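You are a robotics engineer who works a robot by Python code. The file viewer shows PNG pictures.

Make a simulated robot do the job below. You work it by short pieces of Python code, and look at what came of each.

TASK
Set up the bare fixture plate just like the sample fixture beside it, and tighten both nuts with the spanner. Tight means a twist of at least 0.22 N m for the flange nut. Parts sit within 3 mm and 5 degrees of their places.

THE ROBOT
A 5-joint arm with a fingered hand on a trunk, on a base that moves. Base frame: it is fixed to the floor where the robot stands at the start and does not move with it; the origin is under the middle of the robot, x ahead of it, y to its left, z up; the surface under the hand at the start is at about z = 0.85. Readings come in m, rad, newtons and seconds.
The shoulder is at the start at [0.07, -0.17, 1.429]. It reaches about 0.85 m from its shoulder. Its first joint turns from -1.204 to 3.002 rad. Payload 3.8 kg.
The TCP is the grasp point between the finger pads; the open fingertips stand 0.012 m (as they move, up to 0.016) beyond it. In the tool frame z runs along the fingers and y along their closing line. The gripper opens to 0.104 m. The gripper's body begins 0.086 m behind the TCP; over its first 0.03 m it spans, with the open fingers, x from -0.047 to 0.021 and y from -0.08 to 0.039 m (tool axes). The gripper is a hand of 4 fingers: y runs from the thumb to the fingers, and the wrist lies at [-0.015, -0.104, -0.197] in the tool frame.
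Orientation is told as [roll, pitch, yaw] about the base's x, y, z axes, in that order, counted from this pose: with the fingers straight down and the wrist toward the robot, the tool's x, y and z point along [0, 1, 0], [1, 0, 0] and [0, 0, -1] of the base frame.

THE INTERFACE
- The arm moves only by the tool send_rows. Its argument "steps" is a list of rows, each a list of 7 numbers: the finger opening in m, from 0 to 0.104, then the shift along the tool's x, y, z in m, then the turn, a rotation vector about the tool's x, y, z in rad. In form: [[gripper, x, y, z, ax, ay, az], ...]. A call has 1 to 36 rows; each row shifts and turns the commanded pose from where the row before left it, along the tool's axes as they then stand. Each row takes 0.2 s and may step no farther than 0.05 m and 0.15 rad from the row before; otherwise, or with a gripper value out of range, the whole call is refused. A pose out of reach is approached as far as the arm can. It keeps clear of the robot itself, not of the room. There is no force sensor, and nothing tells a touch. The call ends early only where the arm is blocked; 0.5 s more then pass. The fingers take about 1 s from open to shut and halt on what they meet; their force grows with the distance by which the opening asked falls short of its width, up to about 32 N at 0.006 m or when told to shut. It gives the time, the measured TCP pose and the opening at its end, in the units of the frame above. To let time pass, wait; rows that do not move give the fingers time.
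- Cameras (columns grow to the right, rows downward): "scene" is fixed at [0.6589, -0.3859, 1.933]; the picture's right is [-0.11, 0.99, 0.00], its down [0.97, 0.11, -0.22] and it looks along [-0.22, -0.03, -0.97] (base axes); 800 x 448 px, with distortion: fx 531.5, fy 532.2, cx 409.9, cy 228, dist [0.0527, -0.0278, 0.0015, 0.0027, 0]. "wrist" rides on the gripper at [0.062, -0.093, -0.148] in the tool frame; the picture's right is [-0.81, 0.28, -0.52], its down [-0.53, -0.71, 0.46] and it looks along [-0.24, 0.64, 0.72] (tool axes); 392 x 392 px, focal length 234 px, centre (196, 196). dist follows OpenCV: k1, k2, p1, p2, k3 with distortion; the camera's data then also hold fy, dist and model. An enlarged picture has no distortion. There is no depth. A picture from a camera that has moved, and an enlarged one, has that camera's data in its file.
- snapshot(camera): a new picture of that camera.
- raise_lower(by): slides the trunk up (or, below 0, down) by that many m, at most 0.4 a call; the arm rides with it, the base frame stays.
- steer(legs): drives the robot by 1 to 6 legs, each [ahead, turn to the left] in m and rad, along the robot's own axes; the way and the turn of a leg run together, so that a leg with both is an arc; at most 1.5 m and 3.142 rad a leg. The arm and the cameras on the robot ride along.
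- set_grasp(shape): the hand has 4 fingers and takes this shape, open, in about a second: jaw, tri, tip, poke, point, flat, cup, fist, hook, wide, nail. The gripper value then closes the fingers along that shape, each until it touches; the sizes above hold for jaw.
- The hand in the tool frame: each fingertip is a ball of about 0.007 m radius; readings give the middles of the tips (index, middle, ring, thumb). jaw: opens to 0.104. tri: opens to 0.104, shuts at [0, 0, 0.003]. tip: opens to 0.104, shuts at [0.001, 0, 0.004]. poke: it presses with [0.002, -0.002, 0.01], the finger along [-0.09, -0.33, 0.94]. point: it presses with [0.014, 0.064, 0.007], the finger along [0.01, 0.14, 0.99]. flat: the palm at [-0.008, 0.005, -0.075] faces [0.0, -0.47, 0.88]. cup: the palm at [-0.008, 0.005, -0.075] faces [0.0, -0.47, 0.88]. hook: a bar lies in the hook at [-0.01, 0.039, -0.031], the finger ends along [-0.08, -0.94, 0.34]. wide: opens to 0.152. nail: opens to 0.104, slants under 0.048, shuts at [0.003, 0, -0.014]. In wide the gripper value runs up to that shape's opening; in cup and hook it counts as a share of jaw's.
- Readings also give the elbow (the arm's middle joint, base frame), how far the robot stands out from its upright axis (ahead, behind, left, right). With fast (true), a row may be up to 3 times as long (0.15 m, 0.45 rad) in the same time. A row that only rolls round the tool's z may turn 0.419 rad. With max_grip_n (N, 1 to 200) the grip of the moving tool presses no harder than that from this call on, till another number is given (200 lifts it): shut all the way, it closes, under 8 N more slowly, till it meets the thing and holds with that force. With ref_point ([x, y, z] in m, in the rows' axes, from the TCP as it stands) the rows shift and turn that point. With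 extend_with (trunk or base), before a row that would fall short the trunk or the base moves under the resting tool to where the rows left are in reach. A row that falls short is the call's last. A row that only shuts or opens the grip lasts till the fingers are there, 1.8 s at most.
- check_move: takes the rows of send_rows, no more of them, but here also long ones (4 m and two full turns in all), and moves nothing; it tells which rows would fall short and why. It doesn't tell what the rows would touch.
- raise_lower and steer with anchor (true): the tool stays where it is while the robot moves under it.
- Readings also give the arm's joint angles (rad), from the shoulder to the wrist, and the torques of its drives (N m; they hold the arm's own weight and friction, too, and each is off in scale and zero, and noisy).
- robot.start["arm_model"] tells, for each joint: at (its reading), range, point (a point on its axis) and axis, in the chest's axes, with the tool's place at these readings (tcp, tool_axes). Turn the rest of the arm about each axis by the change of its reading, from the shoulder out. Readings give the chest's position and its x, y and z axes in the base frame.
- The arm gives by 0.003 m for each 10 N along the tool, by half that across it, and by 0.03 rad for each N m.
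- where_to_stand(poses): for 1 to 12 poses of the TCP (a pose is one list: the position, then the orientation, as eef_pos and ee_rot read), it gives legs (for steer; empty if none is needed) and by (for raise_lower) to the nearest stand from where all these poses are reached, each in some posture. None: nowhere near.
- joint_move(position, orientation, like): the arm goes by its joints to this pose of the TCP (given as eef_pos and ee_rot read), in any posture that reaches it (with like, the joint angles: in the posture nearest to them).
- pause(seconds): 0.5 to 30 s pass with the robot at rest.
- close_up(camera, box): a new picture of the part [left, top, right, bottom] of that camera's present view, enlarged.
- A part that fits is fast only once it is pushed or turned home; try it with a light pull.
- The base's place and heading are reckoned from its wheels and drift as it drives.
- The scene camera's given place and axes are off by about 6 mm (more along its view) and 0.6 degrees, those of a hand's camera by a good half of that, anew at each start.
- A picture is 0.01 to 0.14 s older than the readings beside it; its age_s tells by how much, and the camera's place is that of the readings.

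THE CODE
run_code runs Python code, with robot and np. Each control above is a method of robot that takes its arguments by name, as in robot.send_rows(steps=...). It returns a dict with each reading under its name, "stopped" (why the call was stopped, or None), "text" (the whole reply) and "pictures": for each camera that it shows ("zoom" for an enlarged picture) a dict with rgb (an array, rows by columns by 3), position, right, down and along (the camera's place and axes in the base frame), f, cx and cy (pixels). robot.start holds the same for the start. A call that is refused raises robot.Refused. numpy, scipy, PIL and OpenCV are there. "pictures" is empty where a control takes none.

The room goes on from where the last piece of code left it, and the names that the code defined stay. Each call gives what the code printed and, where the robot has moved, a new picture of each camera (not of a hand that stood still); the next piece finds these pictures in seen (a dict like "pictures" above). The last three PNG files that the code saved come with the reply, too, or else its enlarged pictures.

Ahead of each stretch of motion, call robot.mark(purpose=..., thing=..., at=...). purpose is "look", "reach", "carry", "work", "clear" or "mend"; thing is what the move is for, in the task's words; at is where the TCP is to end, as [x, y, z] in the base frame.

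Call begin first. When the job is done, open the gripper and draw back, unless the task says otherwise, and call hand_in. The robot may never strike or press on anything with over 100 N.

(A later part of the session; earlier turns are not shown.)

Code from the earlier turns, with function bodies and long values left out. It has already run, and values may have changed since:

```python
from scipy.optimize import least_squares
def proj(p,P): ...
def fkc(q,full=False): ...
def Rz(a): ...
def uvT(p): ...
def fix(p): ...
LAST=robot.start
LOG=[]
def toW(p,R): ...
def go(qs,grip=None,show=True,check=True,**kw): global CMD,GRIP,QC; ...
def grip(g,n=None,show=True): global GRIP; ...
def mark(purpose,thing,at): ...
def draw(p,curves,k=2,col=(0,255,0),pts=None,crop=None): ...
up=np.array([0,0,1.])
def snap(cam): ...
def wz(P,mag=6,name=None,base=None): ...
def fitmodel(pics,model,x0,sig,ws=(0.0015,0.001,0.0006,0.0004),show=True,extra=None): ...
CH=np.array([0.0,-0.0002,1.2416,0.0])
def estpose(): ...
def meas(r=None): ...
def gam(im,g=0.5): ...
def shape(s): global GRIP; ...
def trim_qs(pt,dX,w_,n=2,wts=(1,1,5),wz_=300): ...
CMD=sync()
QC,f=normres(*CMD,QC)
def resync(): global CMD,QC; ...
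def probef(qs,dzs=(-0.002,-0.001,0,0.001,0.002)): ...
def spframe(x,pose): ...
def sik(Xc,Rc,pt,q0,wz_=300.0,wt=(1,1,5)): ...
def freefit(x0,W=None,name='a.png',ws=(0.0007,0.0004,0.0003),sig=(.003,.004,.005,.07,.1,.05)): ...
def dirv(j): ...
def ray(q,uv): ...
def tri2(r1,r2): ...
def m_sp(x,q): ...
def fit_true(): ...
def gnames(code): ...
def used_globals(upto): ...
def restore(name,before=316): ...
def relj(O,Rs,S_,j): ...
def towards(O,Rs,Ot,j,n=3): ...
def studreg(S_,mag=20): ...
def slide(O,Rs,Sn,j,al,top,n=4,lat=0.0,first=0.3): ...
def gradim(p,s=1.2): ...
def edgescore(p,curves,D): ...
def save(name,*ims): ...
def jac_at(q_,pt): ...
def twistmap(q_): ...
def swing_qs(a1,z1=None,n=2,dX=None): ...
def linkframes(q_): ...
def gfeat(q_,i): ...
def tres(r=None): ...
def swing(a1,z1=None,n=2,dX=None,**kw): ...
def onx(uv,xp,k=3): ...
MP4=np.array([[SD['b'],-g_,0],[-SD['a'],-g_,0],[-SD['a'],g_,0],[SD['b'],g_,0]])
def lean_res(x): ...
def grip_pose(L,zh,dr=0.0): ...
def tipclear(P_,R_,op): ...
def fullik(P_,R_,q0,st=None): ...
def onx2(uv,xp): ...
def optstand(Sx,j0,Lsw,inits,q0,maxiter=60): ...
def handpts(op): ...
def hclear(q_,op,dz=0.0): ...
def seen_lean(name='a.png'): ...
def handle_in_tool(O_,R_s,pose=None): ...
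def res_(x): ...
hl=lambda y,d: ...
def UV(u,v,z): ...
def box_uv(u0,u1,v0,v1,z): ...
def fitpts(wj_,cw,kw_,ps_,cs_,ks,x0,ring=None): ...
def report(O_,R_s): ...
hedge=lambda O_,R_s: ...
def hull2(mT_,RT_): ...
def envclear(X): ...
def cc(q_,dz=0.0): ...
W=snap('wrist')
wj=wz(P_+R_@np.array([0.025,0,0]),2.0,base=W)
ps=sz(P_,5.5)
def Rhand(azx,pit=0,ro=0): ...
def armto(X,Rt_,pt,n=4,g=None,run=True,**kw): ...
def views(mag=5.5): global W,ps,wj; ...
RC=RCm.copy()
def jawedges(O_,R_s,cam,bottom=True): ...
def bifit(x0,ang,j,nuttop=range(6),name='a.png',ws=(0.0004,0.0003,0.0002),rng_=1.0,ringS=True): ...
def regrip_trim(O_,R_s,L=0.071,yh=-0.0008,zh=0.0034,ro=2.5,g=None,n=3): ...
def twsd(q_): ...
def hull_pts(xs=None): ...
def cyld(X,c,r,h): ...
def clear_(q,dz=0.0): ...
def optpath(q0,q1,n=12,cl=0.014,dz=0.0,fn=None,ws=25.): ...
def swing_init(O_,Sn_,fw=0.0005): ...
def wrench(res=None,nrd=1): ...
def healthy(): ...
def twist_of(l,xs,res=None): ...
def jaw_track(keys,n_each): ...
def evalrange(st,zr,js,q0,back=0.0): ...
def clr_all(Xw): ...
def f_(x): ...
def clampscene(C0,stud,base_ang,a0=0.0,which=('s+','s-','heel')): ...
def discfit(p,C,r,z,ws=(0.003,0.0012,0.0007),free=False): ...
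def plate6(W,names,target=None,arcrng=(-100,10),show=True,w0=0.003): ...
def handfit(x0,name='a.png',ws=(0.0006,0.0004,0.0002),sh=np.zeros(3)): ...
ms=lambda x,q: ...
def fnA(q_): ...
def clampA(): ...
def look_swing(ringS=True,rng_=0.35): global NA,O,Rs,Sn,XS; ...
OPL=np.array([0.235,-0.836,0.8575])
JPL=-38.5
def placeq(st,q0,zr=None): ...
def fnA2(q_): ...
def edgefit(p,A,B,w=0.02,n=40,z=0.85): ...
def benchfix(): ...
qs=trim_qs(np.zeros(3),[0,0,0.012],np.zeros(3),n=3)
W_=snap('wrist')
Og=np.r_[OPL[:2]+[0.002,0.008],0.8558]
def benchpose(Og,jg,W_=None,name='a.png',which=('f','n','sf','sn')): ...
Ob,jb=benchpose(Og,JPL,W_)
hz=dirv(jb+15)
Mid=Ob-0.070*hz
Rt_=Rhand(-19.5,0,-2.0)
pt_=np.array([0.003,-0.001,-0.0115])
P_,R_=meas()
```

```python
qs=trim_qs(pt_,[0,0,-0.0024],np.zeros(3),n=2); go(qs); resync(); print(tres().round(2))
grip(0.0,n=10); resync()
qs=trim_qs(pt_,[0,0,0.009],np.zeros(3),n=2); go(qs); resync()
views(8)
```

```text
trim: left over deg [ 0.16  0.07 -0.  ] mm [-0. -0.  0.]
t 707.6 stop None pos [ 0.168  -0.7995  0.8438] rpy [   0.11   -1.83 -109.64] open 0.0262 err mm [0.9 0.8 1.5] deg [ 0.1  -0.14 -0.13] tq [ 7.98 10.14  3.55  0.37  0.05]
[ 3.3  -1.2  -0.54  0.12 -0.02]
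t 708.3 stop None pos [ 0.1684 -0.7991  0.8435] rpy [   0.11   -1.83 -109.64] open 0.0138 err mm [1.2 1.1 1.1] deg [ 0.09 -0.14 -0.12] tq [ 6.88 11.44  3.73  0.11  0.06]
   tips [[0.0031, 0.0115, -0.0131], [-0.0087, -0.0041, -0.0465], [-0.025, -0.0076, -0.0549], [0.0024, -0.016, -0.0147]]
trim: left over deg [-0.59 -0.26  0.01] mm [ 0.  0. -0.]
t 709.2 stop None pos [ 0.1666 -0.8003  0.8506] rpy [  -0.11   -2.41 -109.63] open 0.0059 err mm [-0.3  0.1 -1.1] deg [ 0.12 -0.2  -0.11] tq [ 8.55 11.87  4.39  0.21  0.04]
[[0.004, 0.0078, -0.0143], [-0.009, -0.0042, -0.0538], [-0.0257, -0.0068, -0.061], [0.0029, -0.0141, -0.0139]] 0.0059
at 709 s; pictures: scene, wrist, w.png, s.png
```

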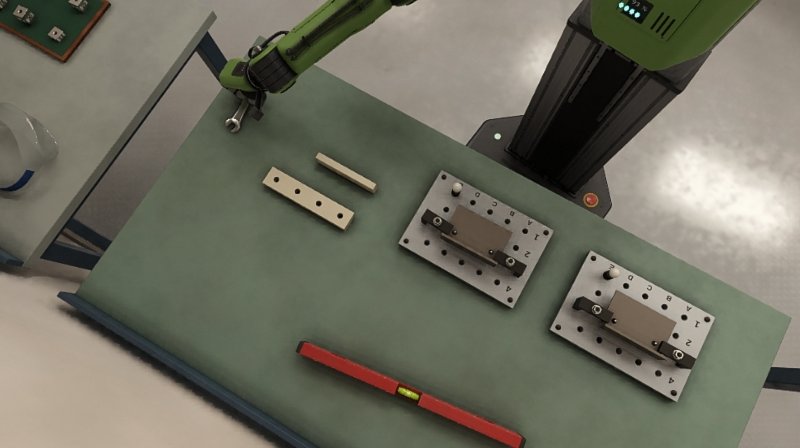

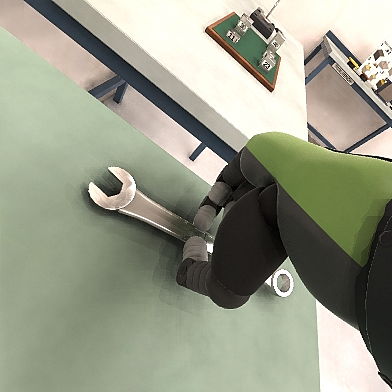

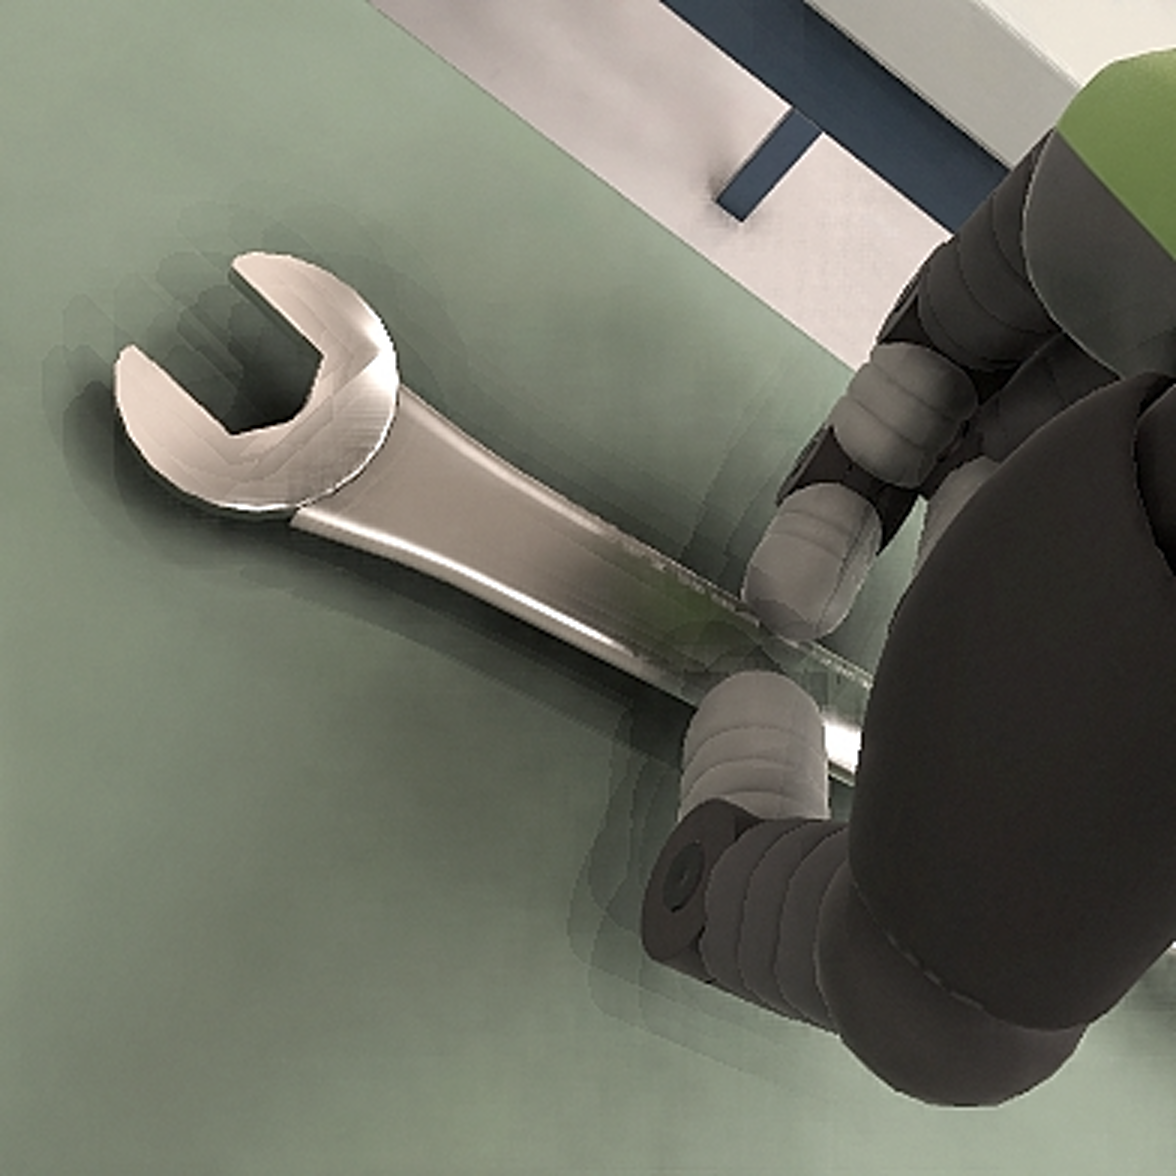

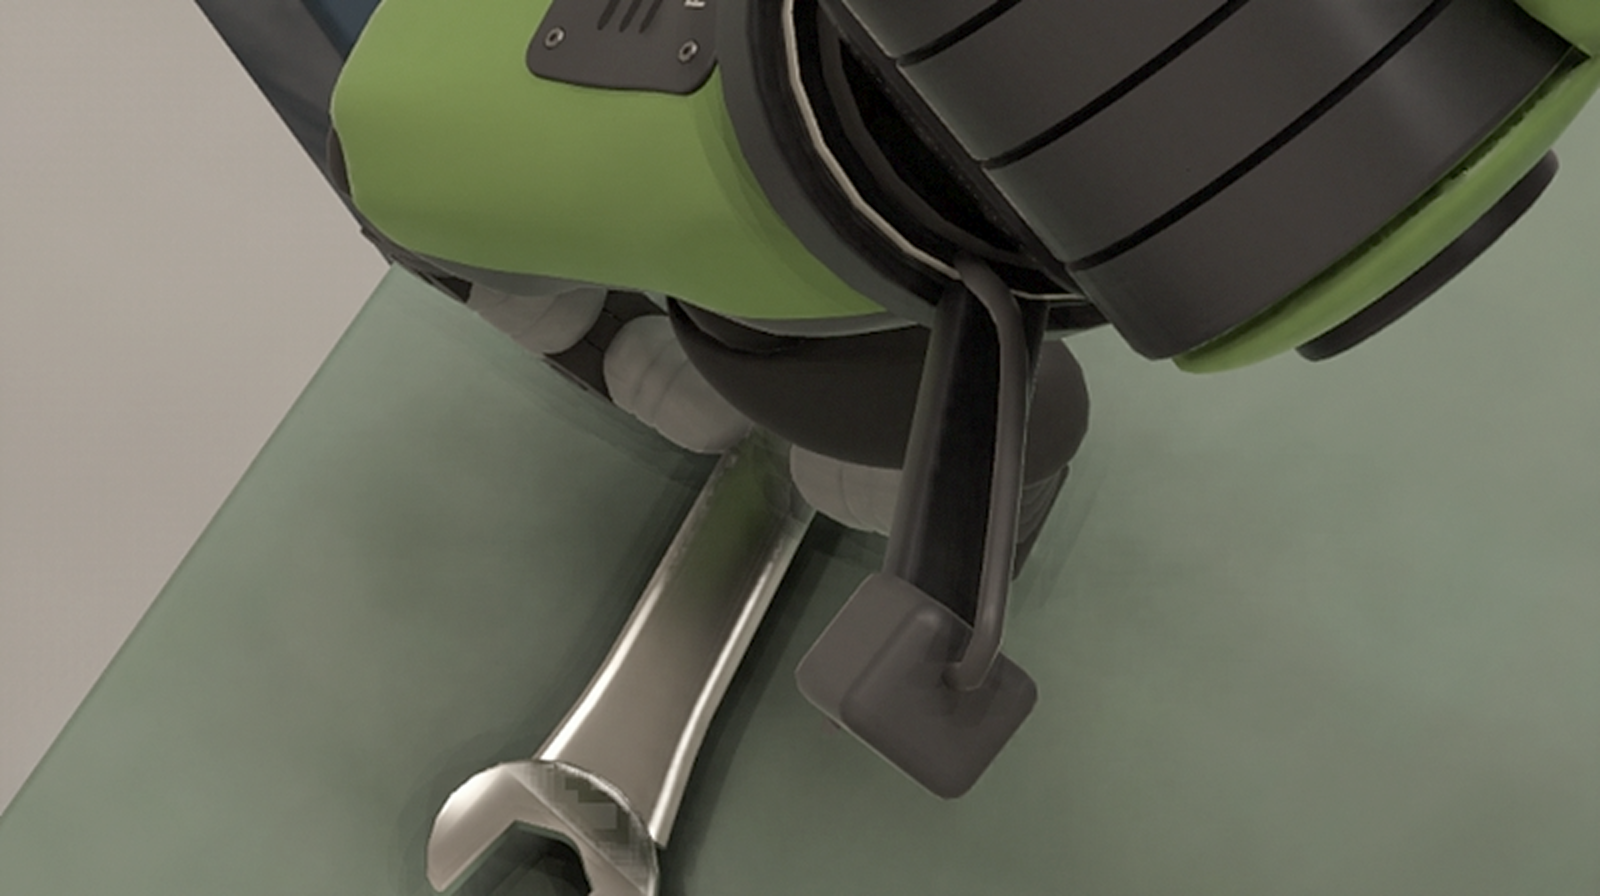

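```python
for i in range(241,256):
    l=LOG[i]; ft=np.array(l['fingertips'])
    print(i,l['time'],l['shape'],np.round(l['eef_pos'],4),np.degrees(l['ee_rot']).round(1),'op',l['opening'],'idx',(ft[0]*1e3).round(1),'th',(ft[3]*1e3).round(1))
for i in range(222,227): print(i,LOG[i]['text'][:260].replace('\n',' | '))
xs_=freefit(np.r_[0.0745,-0.0005,-0.0125,np.radians([-18,0,0])],ws=(0.002,0.001,0.0005,0.0003),sig=(.003,.004,.004,.2,.05,.05))
```

```text
241 559.8 nail [ 0.2074 -0.8157  0.841 ] [  -0.2   -0.9 -104.7] op 0.0149 idx [  3.4  13.3 -13.7] th [  2.4 -14.6 -15.5]
242 560.8 nail [ 0.2068 -0.8156  0.8511] [  -0.1   -1.  -104.6] op 0.0087 idx [  3.   10.2 -13.9] th [  2.2 -12.9 -14.8]
243 561.6 nail [ 0.2067 -0.8157  0.8656] [  -0.2   -1.1 -104.6] op 0.0086 idx [  3.6  10.8 -13.5] th [  2.2 -12.9 -14.8]
244 565.5 nail [ 0.3525 -0.7798  0.8744] [ 10.1  -2.2 -19.3] op 0.0083 idx [  4.2  10.4 -13.2] th [  2.1 -14.1 -14.8]
245 566.4 nail [ 0.3521 -0.7785  0.8573] [ 10.1  -2.3 -19.3] op 0.0086 idx [  4.2  10.4 -13.2] th [  2.1 -14.1 -14.8]
246 567.8 nail [ 0.3527 -0.7791  0.8563] [ 10.1  -2.2 -19.3] op 0.0296 idx [  1.8  21.7 -14. ] th [  2.1 -23.4 -15.4]
247 569.2 nail [ 0.35   -0.7742  0.8962] [  6.   -0.1 -18.2] op 0.0296 idx [  1.8  21.7 -14. ] th [  2.1 -23.4 -15.4]
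248 570.1 tri [ 0.3499 -0.7742  0.8959] [  5.8  -0.1 -18.2] op 0.0982 idx [ 8.5 58.   2.7] th [  0.5 -57.3   2.1]
249 572.2 tri [ 0.35   -0.7742  0.896 ] [  5.8  -0.1 -18.2] op 0.0242 idx [ 9.1 20.3  4. ] th [  0.4 -20.3   2.5]
250 574.3 tri [ 0.35   -0.7742  0.8703] [  7.1  -1.9 -18.2] op 0.0248 idx [ 9.1 20.3  4. ] th [  0.4 -20.3   2.5]
251 575.4 tri [ 0.3487 -0.7748  0.8709] [  7.1  -1.8 -18.2] op 0.0077 idx [ 9. 12.  5.] th [  0.1 -11.6   2.7]
252 576.7 tri [ 0.3505 -0.7744  0.8813] [  7.   -1.  -18.2] op 0.0071 idx [ 9. 12.  5.] th [ -0.8 -10.7   2.5]
253 578.0 tri [ 0.3501 -0.7741  0.9478] [  6.8  -1.  -18.3] op 0.0071 idx [ 9. 12.  5.] th [ -0.8 -10.7   2.5]
254 581.8 tri [ 0.3561 -0.3505  0.9488] [ 6.9 -1.1 37.5] op 0.0071 idx [ 9. 12.  5.] th [ -0.8 -10.7   2.5]
255 584.6 tri [ 0.5009 -0.4028  0.9259] [ 1.  -3.6 46.9] op 0.0077 idx [ 9.6 11.   4.1] th [ -0.6 -13.1   3.5]
222 time: 538.9 | eef_pos: [0.1998, -0.8113, 0.8425] | ee_rot: [0.003, 0.0, -1.941] | opening: 0.0124 | shape: nail | fingertips: [[0.0028, 0.0121, -0.0138], [-0.009, -0.0036, -0.0472], [-0.0251, -0.0073, -0.0549], [0.0033, -0.0147, -0.0142]] | joint angles: [-0.63, 0.579, 0.
223 time: 539.6 | eef_pos: [0.2006, -0.8113, 0.842] | ee_rot: [0.003, 0.0, -1.941] | opening: 0.0101 | shape: nail | fingertips: [[0.0029, 0.0108, -0.0144], [-0.0089, -0.0047, -0.0497], [-0.0253, -0.0065, -0.0574], [0.0034, -0.0131, -0.0156]] | joint angles: [-0.627, 0.578, 0
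224 time: 540.5 | eef_pos: [0.2021, -0.8112, 0.8561] | ee_rot: [0.003, -0.001, -1.941] | opening: 0.0071 | shape: nail | fingertips: [[0.0037, 0.0099, -0.0144], [-0.0078, -0.0045, -0.0529], [-0.0255, -0.0059, -0.0601], [0.0031, -0.0139, -0.0156]] | joint angles: [-0.628, 0.58
225 time: 541.4 | eef_pos: [0.2013, -0.8123, 0.8688] | ee_rot: [0.004, -0.003, -1.941] | opening: 0.006 | shape: nail | fingertips: [[0.0049, 0.0079, -0.0145], [-0.0085, -0.0028, -0.0549], [-0.0251, -0.0059, -0.0621], [0.0035, -0.0134, -0.0132]] | joint angles: [-0.628, 0.583
226 time: 542.4 | eef_pos: [0.201, -0.8114, 0.8482] | ee_rot: [0.0, 0.002, -1.94] | opening: 0.0014 | shape: nail | fingertips: [[0.0039, 0.0058, -0.0141], [-0.0077, -0.0017, -0.0581], [-0.0253, -0.0045, -0.0656], [0.0032, -0.0078, -0.0163]] | joint angles: [-0.627, 0.576, 0.
jaw in tool [ 74.6  -1.2 -10.5] deg [-22.2  -1.1  -0.5]
at 709 s; pictures: a.png
```

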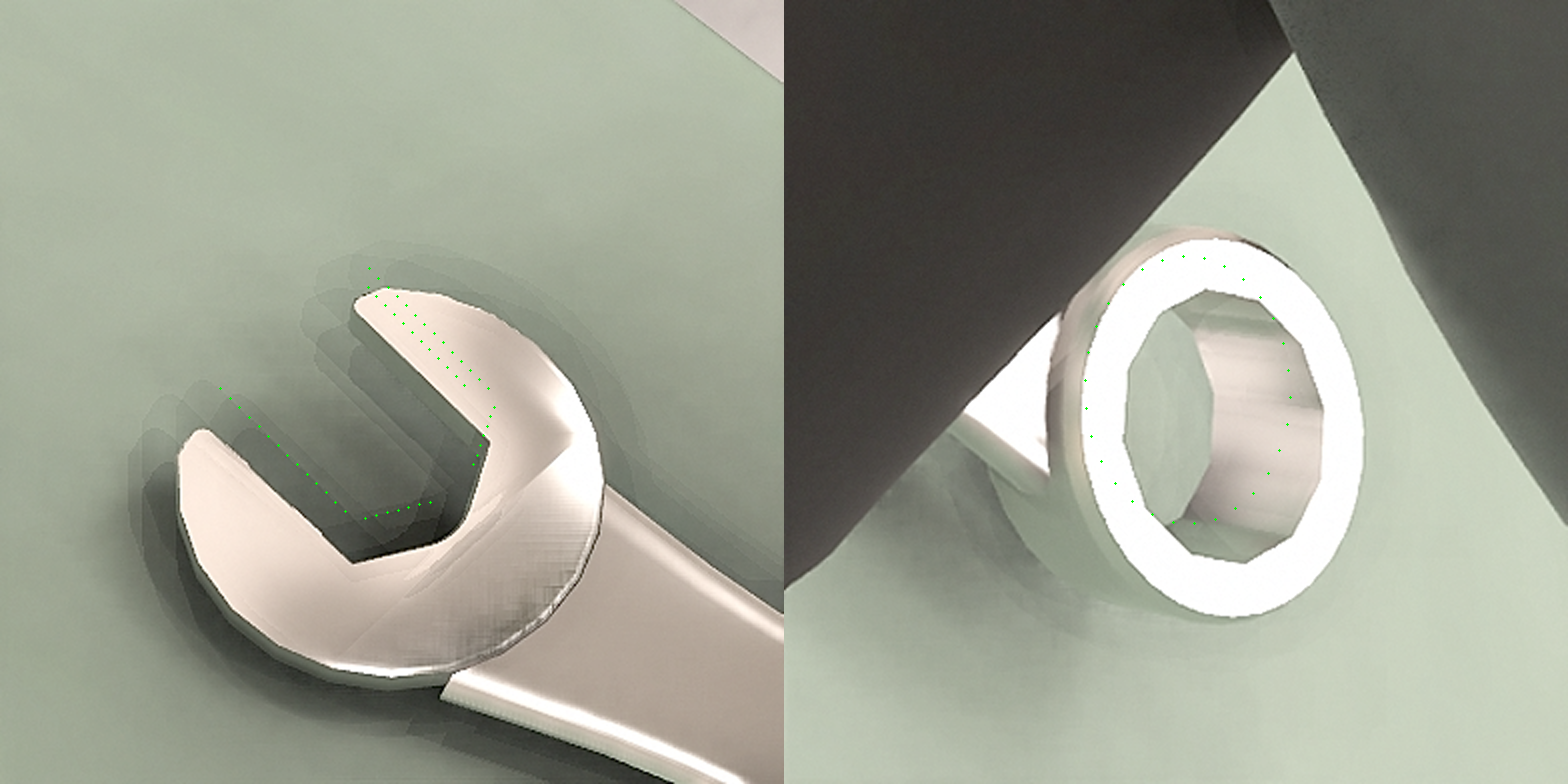

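```python
uax=dirv(66.7)
qs=trim_qs(pt_,0.006*up-0.004*uax,np.zeros(3),n=3); go(qs,max_grip_n=18); resync()
views(8)
```

```text
trim: left over deg [-0.49 -0.22  0.01] mm [ 0.  0. -0.]
t 710.3 stop None pos [ 0.1641 -0.8038  0.8581] rpy [  -0.69   -2.86 -109.75] open 0.0034 err mm [-1.6  0.4  1. ] deg [ 0.22  0.17 -0.26] tq [ 8.49 11.56  3.82  0.35  0.04]
[[0.0082, 0.0056, -0.0156], [-0.0088, -0.0038, -0.0571], [-0.0244, -0.0047, -0.0637], [0.0025, -0.0139, -0.0133]] 0.0034
at 710 s; pictures: scene, wrist, w.png, s.png
```

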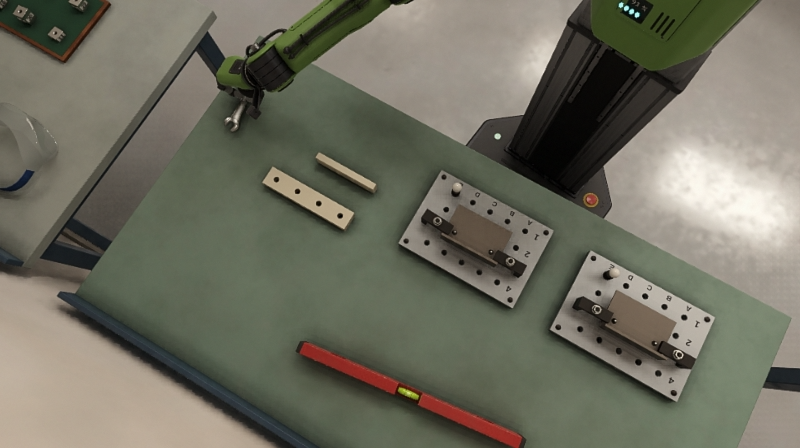

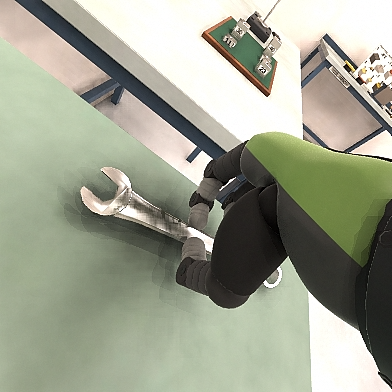

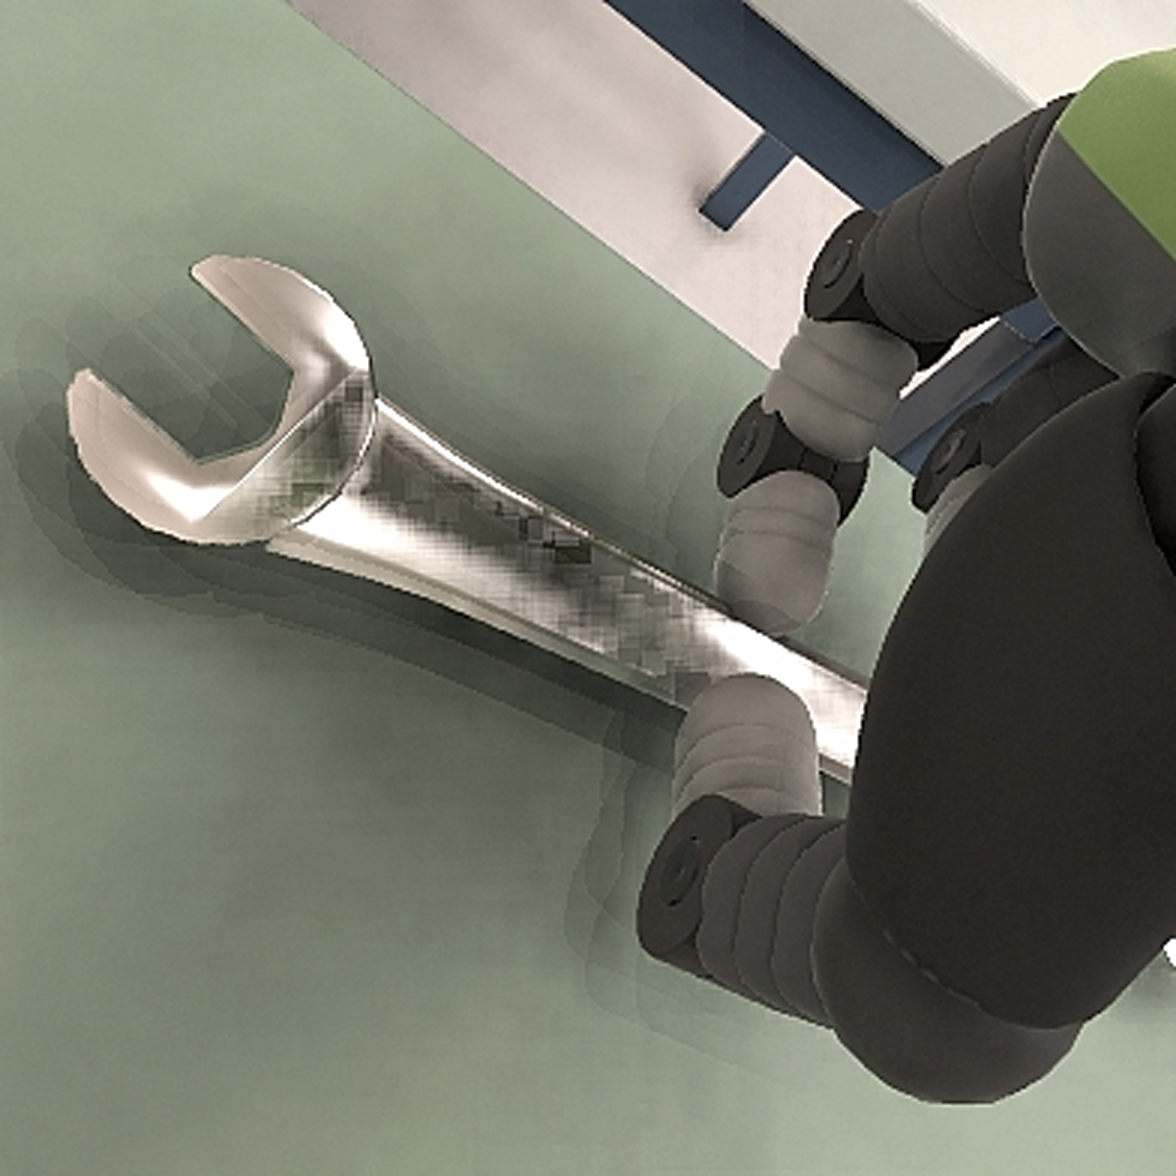

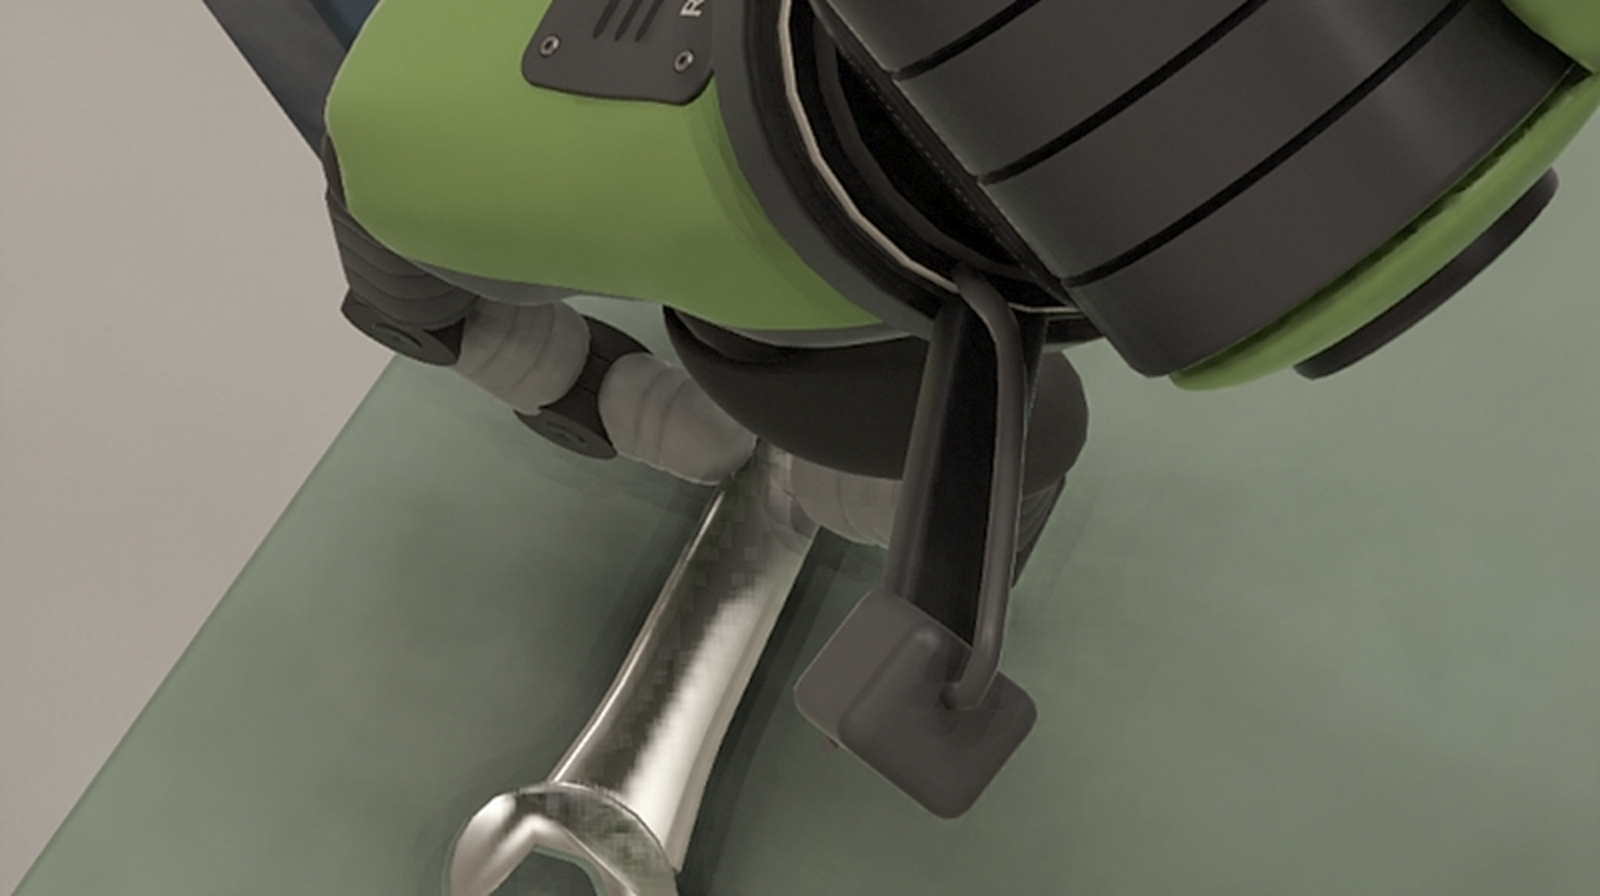

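```python
qs=trim_qs(pt_,-0.0085*up+0.002*uax,np.zeros(3),n=3); go(qs,max_grip_n=12); resync(); print(tres().round(2))
views(8)
```

```text
trim: left over deg [ 0.61  0.27 -0.01] mm [-0. -0.  0.]
t 711.3 stop None pos [ 0.167  -0.8006  0.8493] rpy [   0.11   -2.58 -109.58] open 0.0033 err mm [0.7 1.7 0.6] deg [-0.24 -0.24 -0.07] tq [ 7.57  9.88  3.26  0.13 -0.04]
[ 2.91 -1.53 -0.84 -0.13 -0.11]
[[0.0041, 0.0074, -0.0138], [-0.0082, -0.0027, -0.0584], [-0.0248, -0.004, -0.0643], [0.0023, -0.0143, -0.0144]] 0.0033
at 711 s; pictures: scene, wrist, w.png, s.png
```

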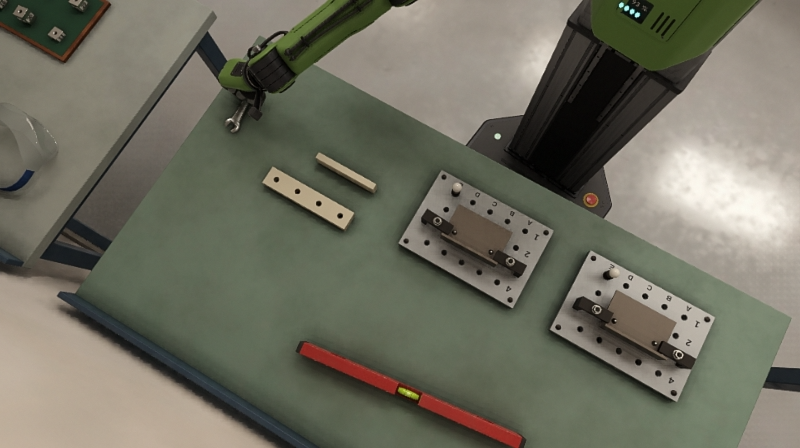

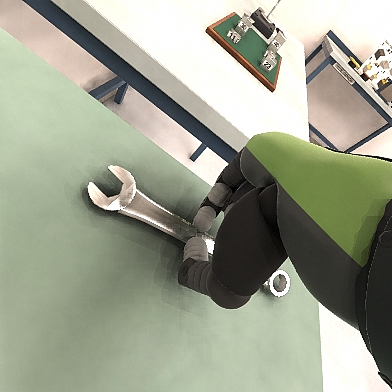

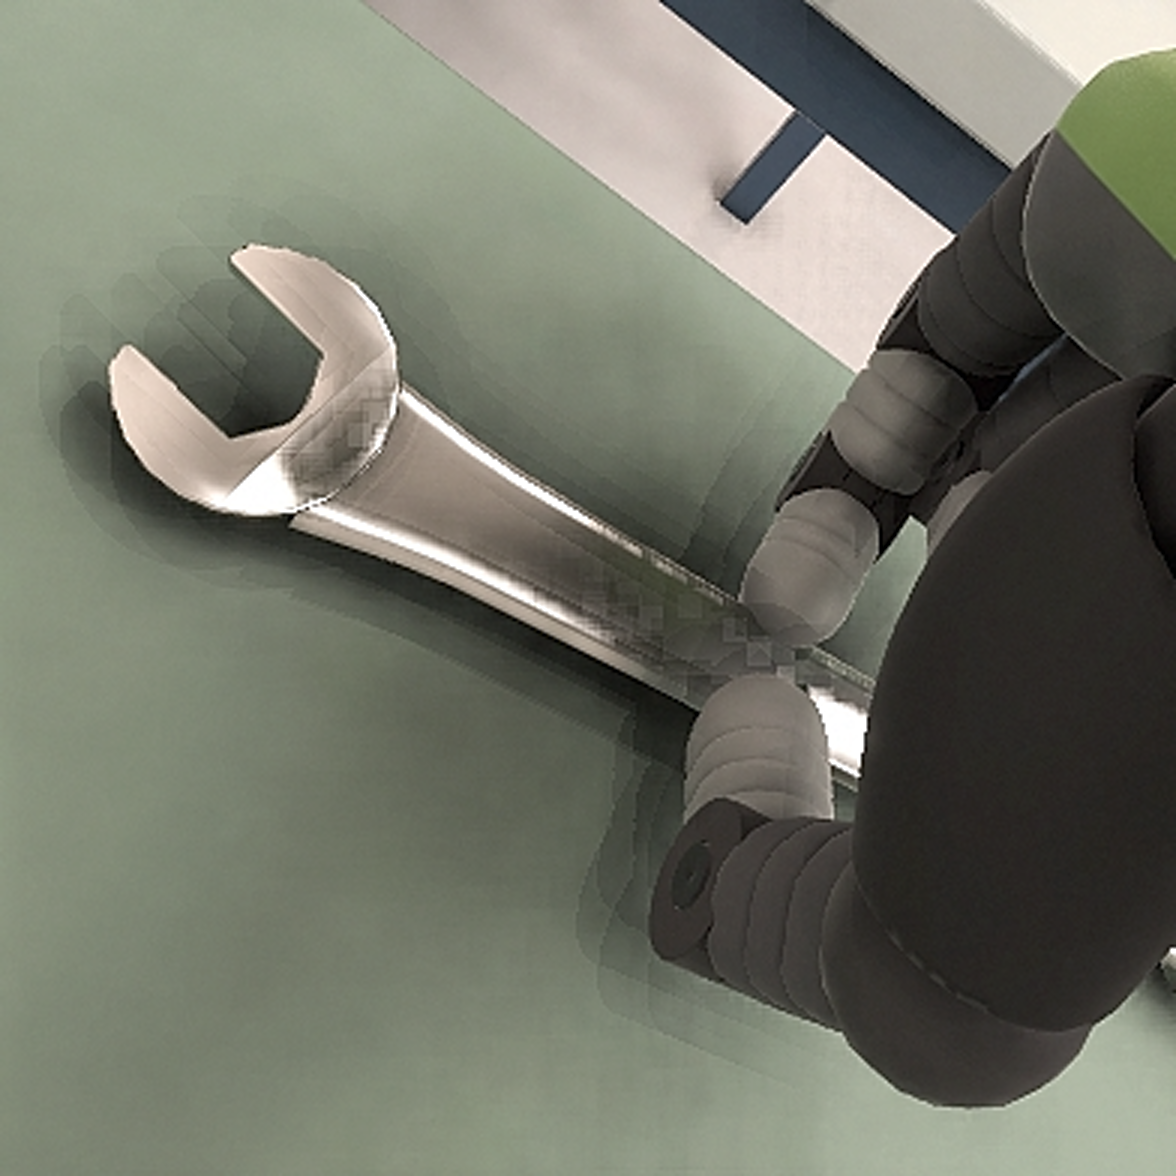

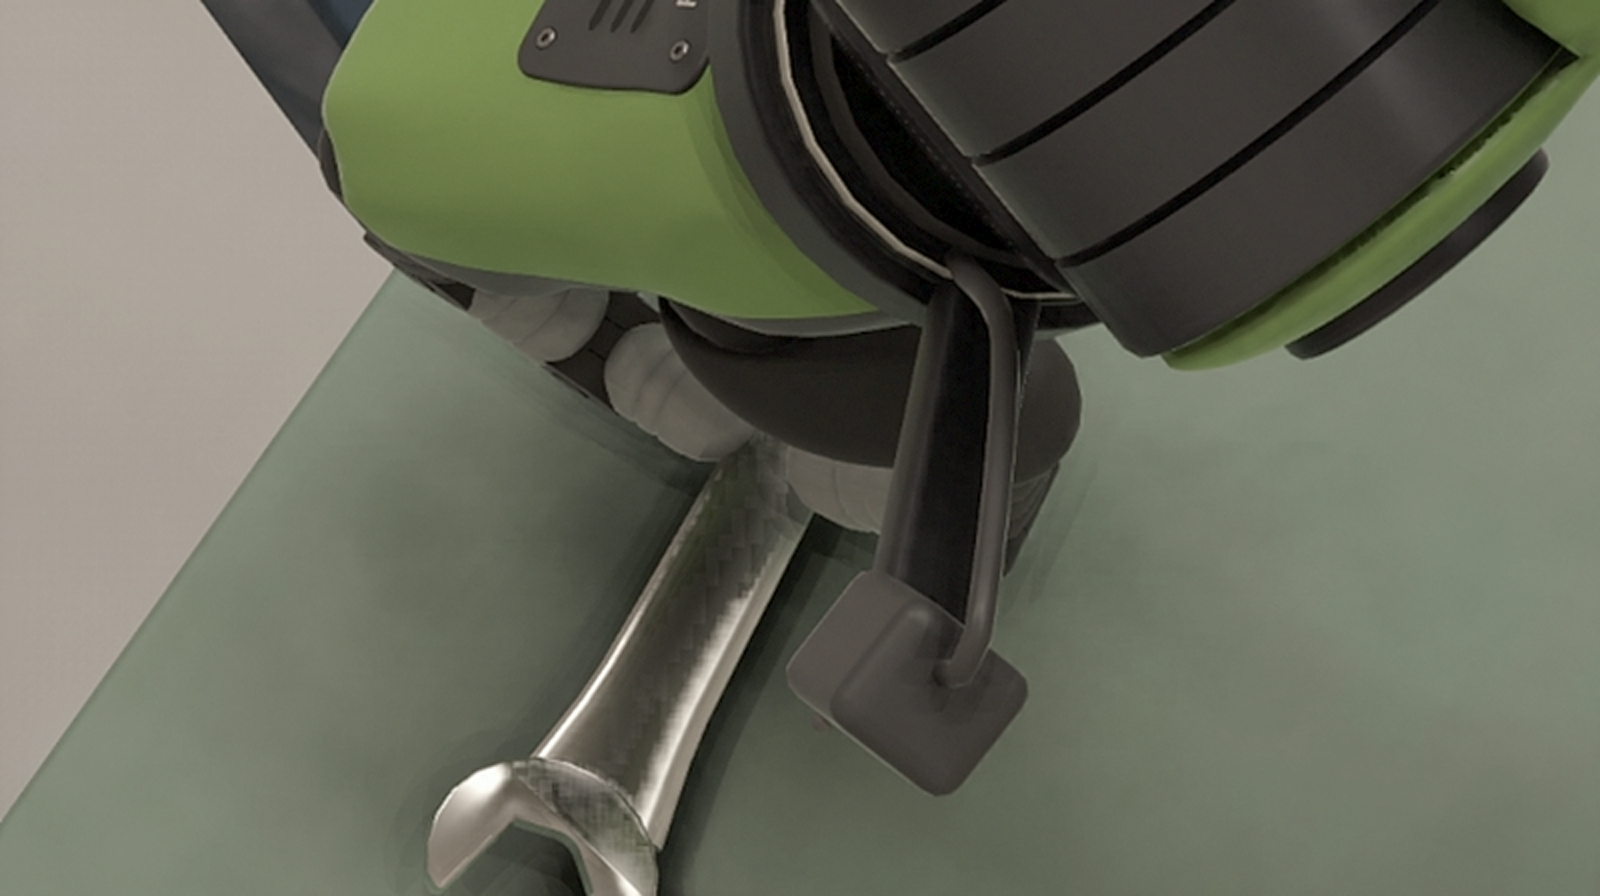

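```python
qs=trim_qs(pt_,0.0105*up,np.zeros(3),n=3); qs=qs+[qs[-1]]*3; go(qs,max_grip_n=24); resync(); print(tres().round(2))
views(8)
```

```text
trim: left over deg [-0.69 -0.3   0.01] mm [ 0.  0. -0.]
t 712.6 stop None pos [ 0.1668 -0.8018  0.8593] rpy [  -0.52   -2.98 -109.75] open 0.0003 err mm [ 0.5  0.6 -0.3] deg [ 0.15 -0.04 -0.24] tq [ 8.04 12.03  4.09  0.34  0.06]
[ 3.43  0.56 -0.01  0.09 -0.02]
[[0.0035, 0.0063, -0.0146], [-0.0082, -0.0027, -0.0584], [-0.0248, -0.004, -0.0643], [0.0018, -0.0141, -0.0134]] 0.0003
at 713 s; pictures: scene, wrist, w.png, s.png
```

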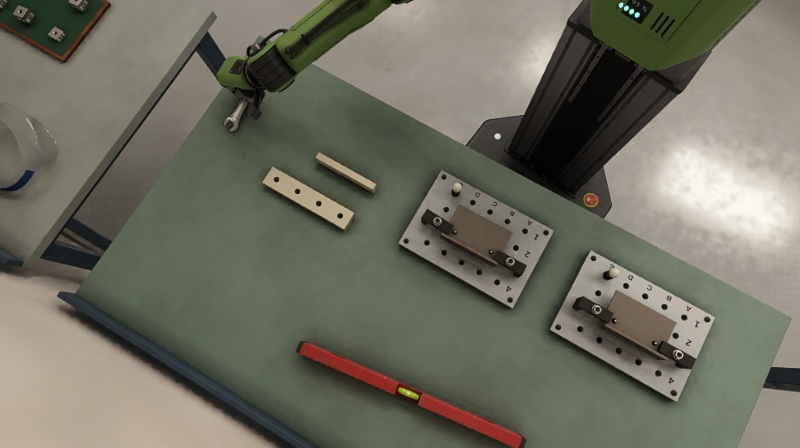

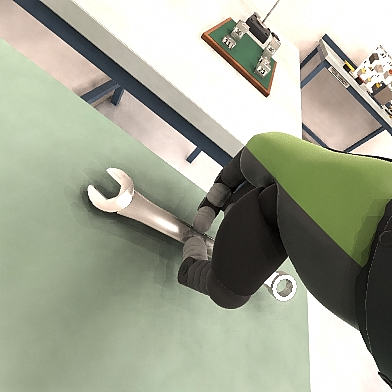

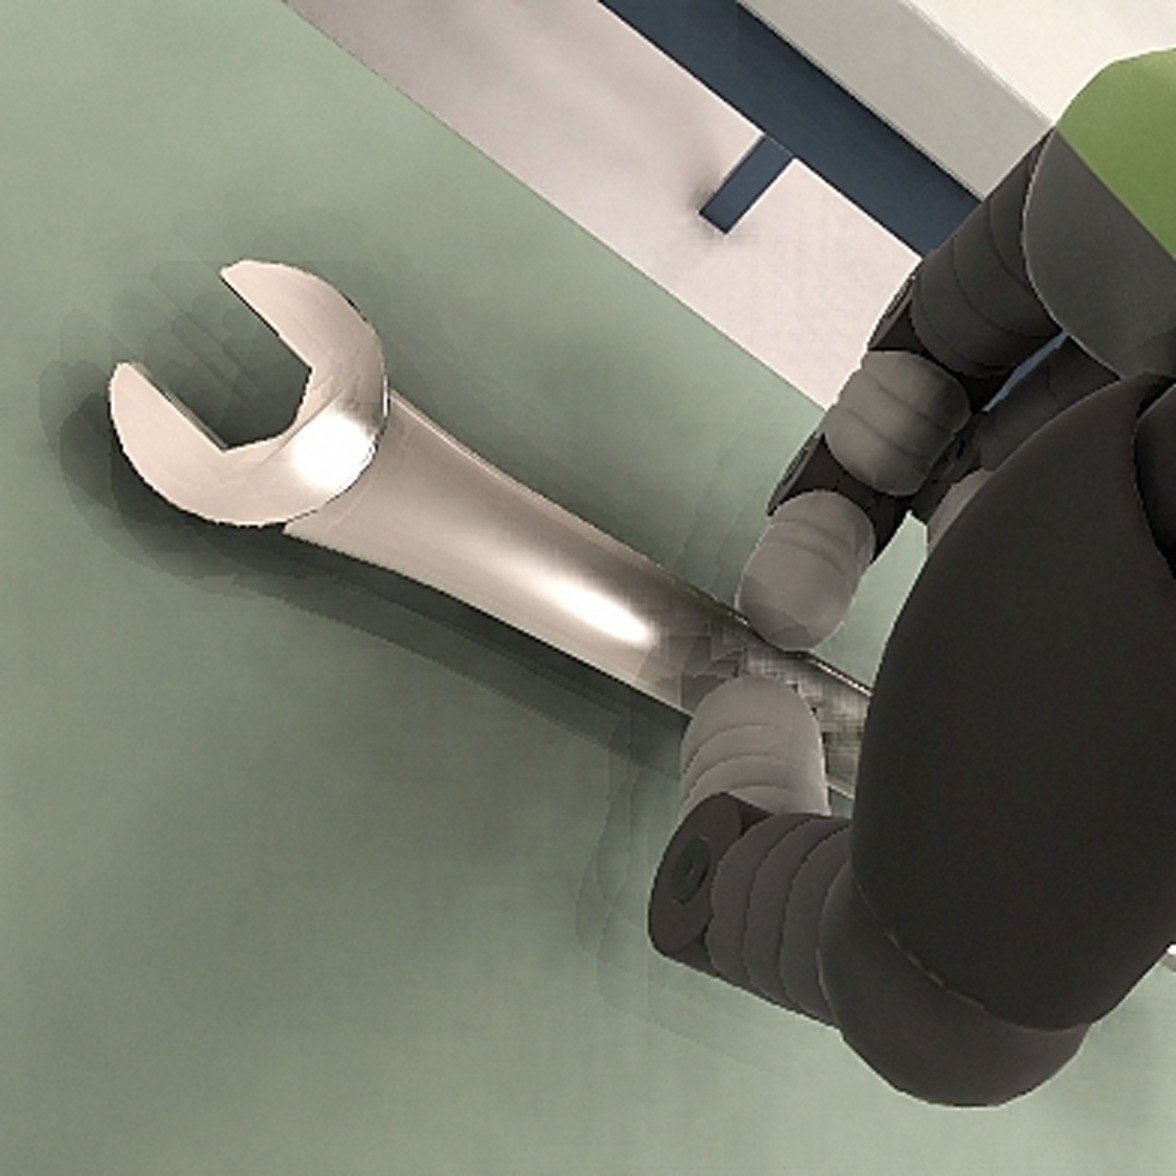

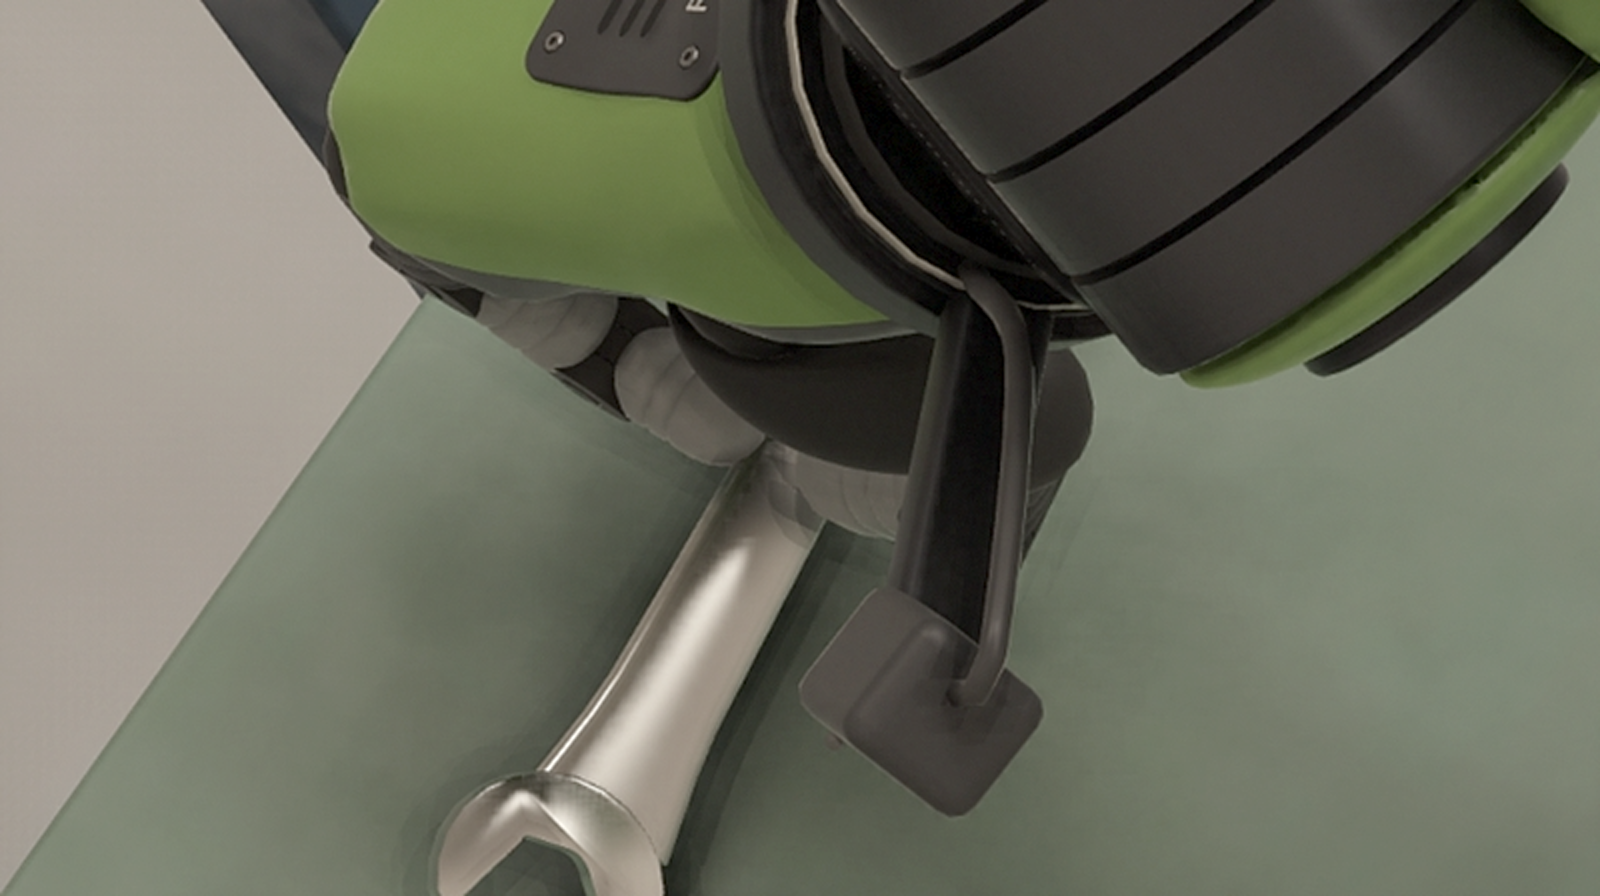

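```python
print(MP4*1e3); 
qW=fix(wj); k3=lambda a:(np.array(a,float)+0.5)/3-0.5
def spfit(cw,ringpx,x0,cs_=None):
    qW=fix(wj); qF=fix(W); qS=fix(ps); pose=estpose()
    def f(x):
        O_,R_s=spframe(x,pose); P4=O_+MP4@R_s.T
        best=min((np.abs(proj(qW,P4)-[k3(a) for a in cw[::s]]).sum(),s) for s in (1,-1))[1]
        r_=[(proj(qW,P4)-[k3(a) for a in cw[::best]]).ravel(),(proj(qF,O_+R_s@RC)-ringpx).ravel()*2]
        if cs_ is not None: r_.append((proj(qS,P4[[1,2]][::best])-[(np.array(a)+0.5)/2-0.5 for a in cs_]).ravel()*0.5)
        return np.concatenate(r_)
    s=least_squares(f,x0,x_scale=[.001]*3+[.01]*3); print(s.fun.round(1)); x=s.x; O_,R_s=spframe(x,pose)
    hd=R_s@np.r_[-RC[:2],0]/np.linalg.norm(RC[:2]); nz=R_s[:,2]
    print('in tool',(x[:3]*1e3).round(1),np.degrees(x[3:]).round(1),'jaw',O_.round(4),'ring',(O_+R_s@RC).round(4),'handle az %.1f pitch %.1f'%(np.degrees(np.arctan2(hd[1],hd[0])),np.degrees(np.arcsin(hd[2]))),'face tilt %.1f'%np.degrees(np.arccos(nz[2])))
    return x,O_,R_s
xq,Oq,Rq=spfit([(222,270),(313,368),(227,451),(130,364)],np.array([284.5,289.5]),np.r_[0.074,-0.004,-0.006,np.radians([-45,-2,0])])
P_,R_=estpose(); hd=Rq@np.r_[-RC[:2],0]/np.linalg.norm(RC[:2]); wd=np.cross(Rq[:,2],hd)
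mid=Oq-0.0027*Rq[:,2]; m_t=R_.T@(mid-P_); h_t=R_.T@hd; s_=(0.003-m_t[0])/h_t[0]; c_=mid+s_*hd
for e_ in (-0.0047,0,0.0047): print('handle pt tool',(R_.T@(c_+e_*wd-P_)*1e3).round(1),'z',(c_+e_*wd)[2].round(4))
a_=np.radians(np.linspace(40,320,29)); head=Oq+np.r_[np.c_[0.0145*np.cos(a_)-0.0015,0.0145*np.sin(a_),np.full(29,-0.0053)]]@Rq.T; print('head low z',head[:,2].min())
a_=np.linspace(0,2*np.pi,24); ring=Oq+(RC+np.c_[0.011*np.cos(a_),0.011*np.sin(a_),np.full(24,-0.009)])@Rq.T; print('ring low z',ring[:,2].min())
```

```text
[[ 9.3756 -6.9253  0.    ]
 [-4.7388 -6.9253  0.    ]
 [-4.7388  6.9253  0.    ]
 [ 9.3756  6.9253  0.    ]]
[-0.3  1.4  0.7 -0.2 -0.5  0.2 -0.  -1.3  0.1 -0.1]
in tool [73.1 -4.7 -7.2] [-46.1  -3.9  -0.5] jaw [ 0.2372 -0.8224  0.8656] ring [ 0.0969 -0.7671  0.8778] handle az -21.0 pitch -4.2 face tilt 49.3
handle pt tool [  3.2  -0.8 -13.2] z 0.8725
handle pt tool [ 3.  -4.  -9.9] z 0.8689
handle pt tool [ 2.8 -7.3 -6.5] z 0.8654
head low z 0.8509505547081945
ring low z 0.8636393600701838
at 713 s; pictures: none, as the robot has not moved
```

```python
ud=dirv(69.0)
def upath(steps):
    Pc,Rc_=fkc(QC); A_=Rz(CH[3]); X0_=Pc+Rc_@pt_; q_=QC; out=[]
    for du,dz in steps:
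        q_,e_,d_=sik(X0_+A_.T@(ud*du*1e-3+up*dz*1e-3),Rc_,pt_,q_); out.append(q_)
    print('left',e_.round(1),probef(out)); return out
st_=[(-7,1.5),(-16,1),(-20,-2),(-19.5,-4.8),(-17.5,-6.0),(-13.5,-6.0),(-9,-5.3),(-4.5,-4),(-0.5,-2.5),(2.5,-1.3)]
g_=[0,0,0,0,0,0.004,0.008,0.0115,0.015,0.015]
qs=upath(st_); go(qs,g_); resync(); print(tres().round(2))
views(8)
```

```text
left [ 0.1  0.1 -0. ] ['-2:ok', '-1:ok', '0:ok', '1:ok', '2:ok']
t 715.1 stop None pos [ 0.1671 -0.8015  0.8574] rpy [  -0.29   -2.92 -109.58] open 0.0153 err mm [-0.5 -1.2 -0.7] deg [-0.01 -0.14 -0.08] tq [ 8.28 11.11  3.76  0.33  0.04]
[ 3.68 -0.31 -0.35  0.08 -0.04]
[[0.003, 0.0137, -0.0141], [-0.0083, -0.0028, -0.0471], [-0.0247, -0.0067, -0.0558], [0.003, -0.0161, -0.0159]] 0.0153
at 715 s; pictures: scene, wrist, w.png, s.png
```

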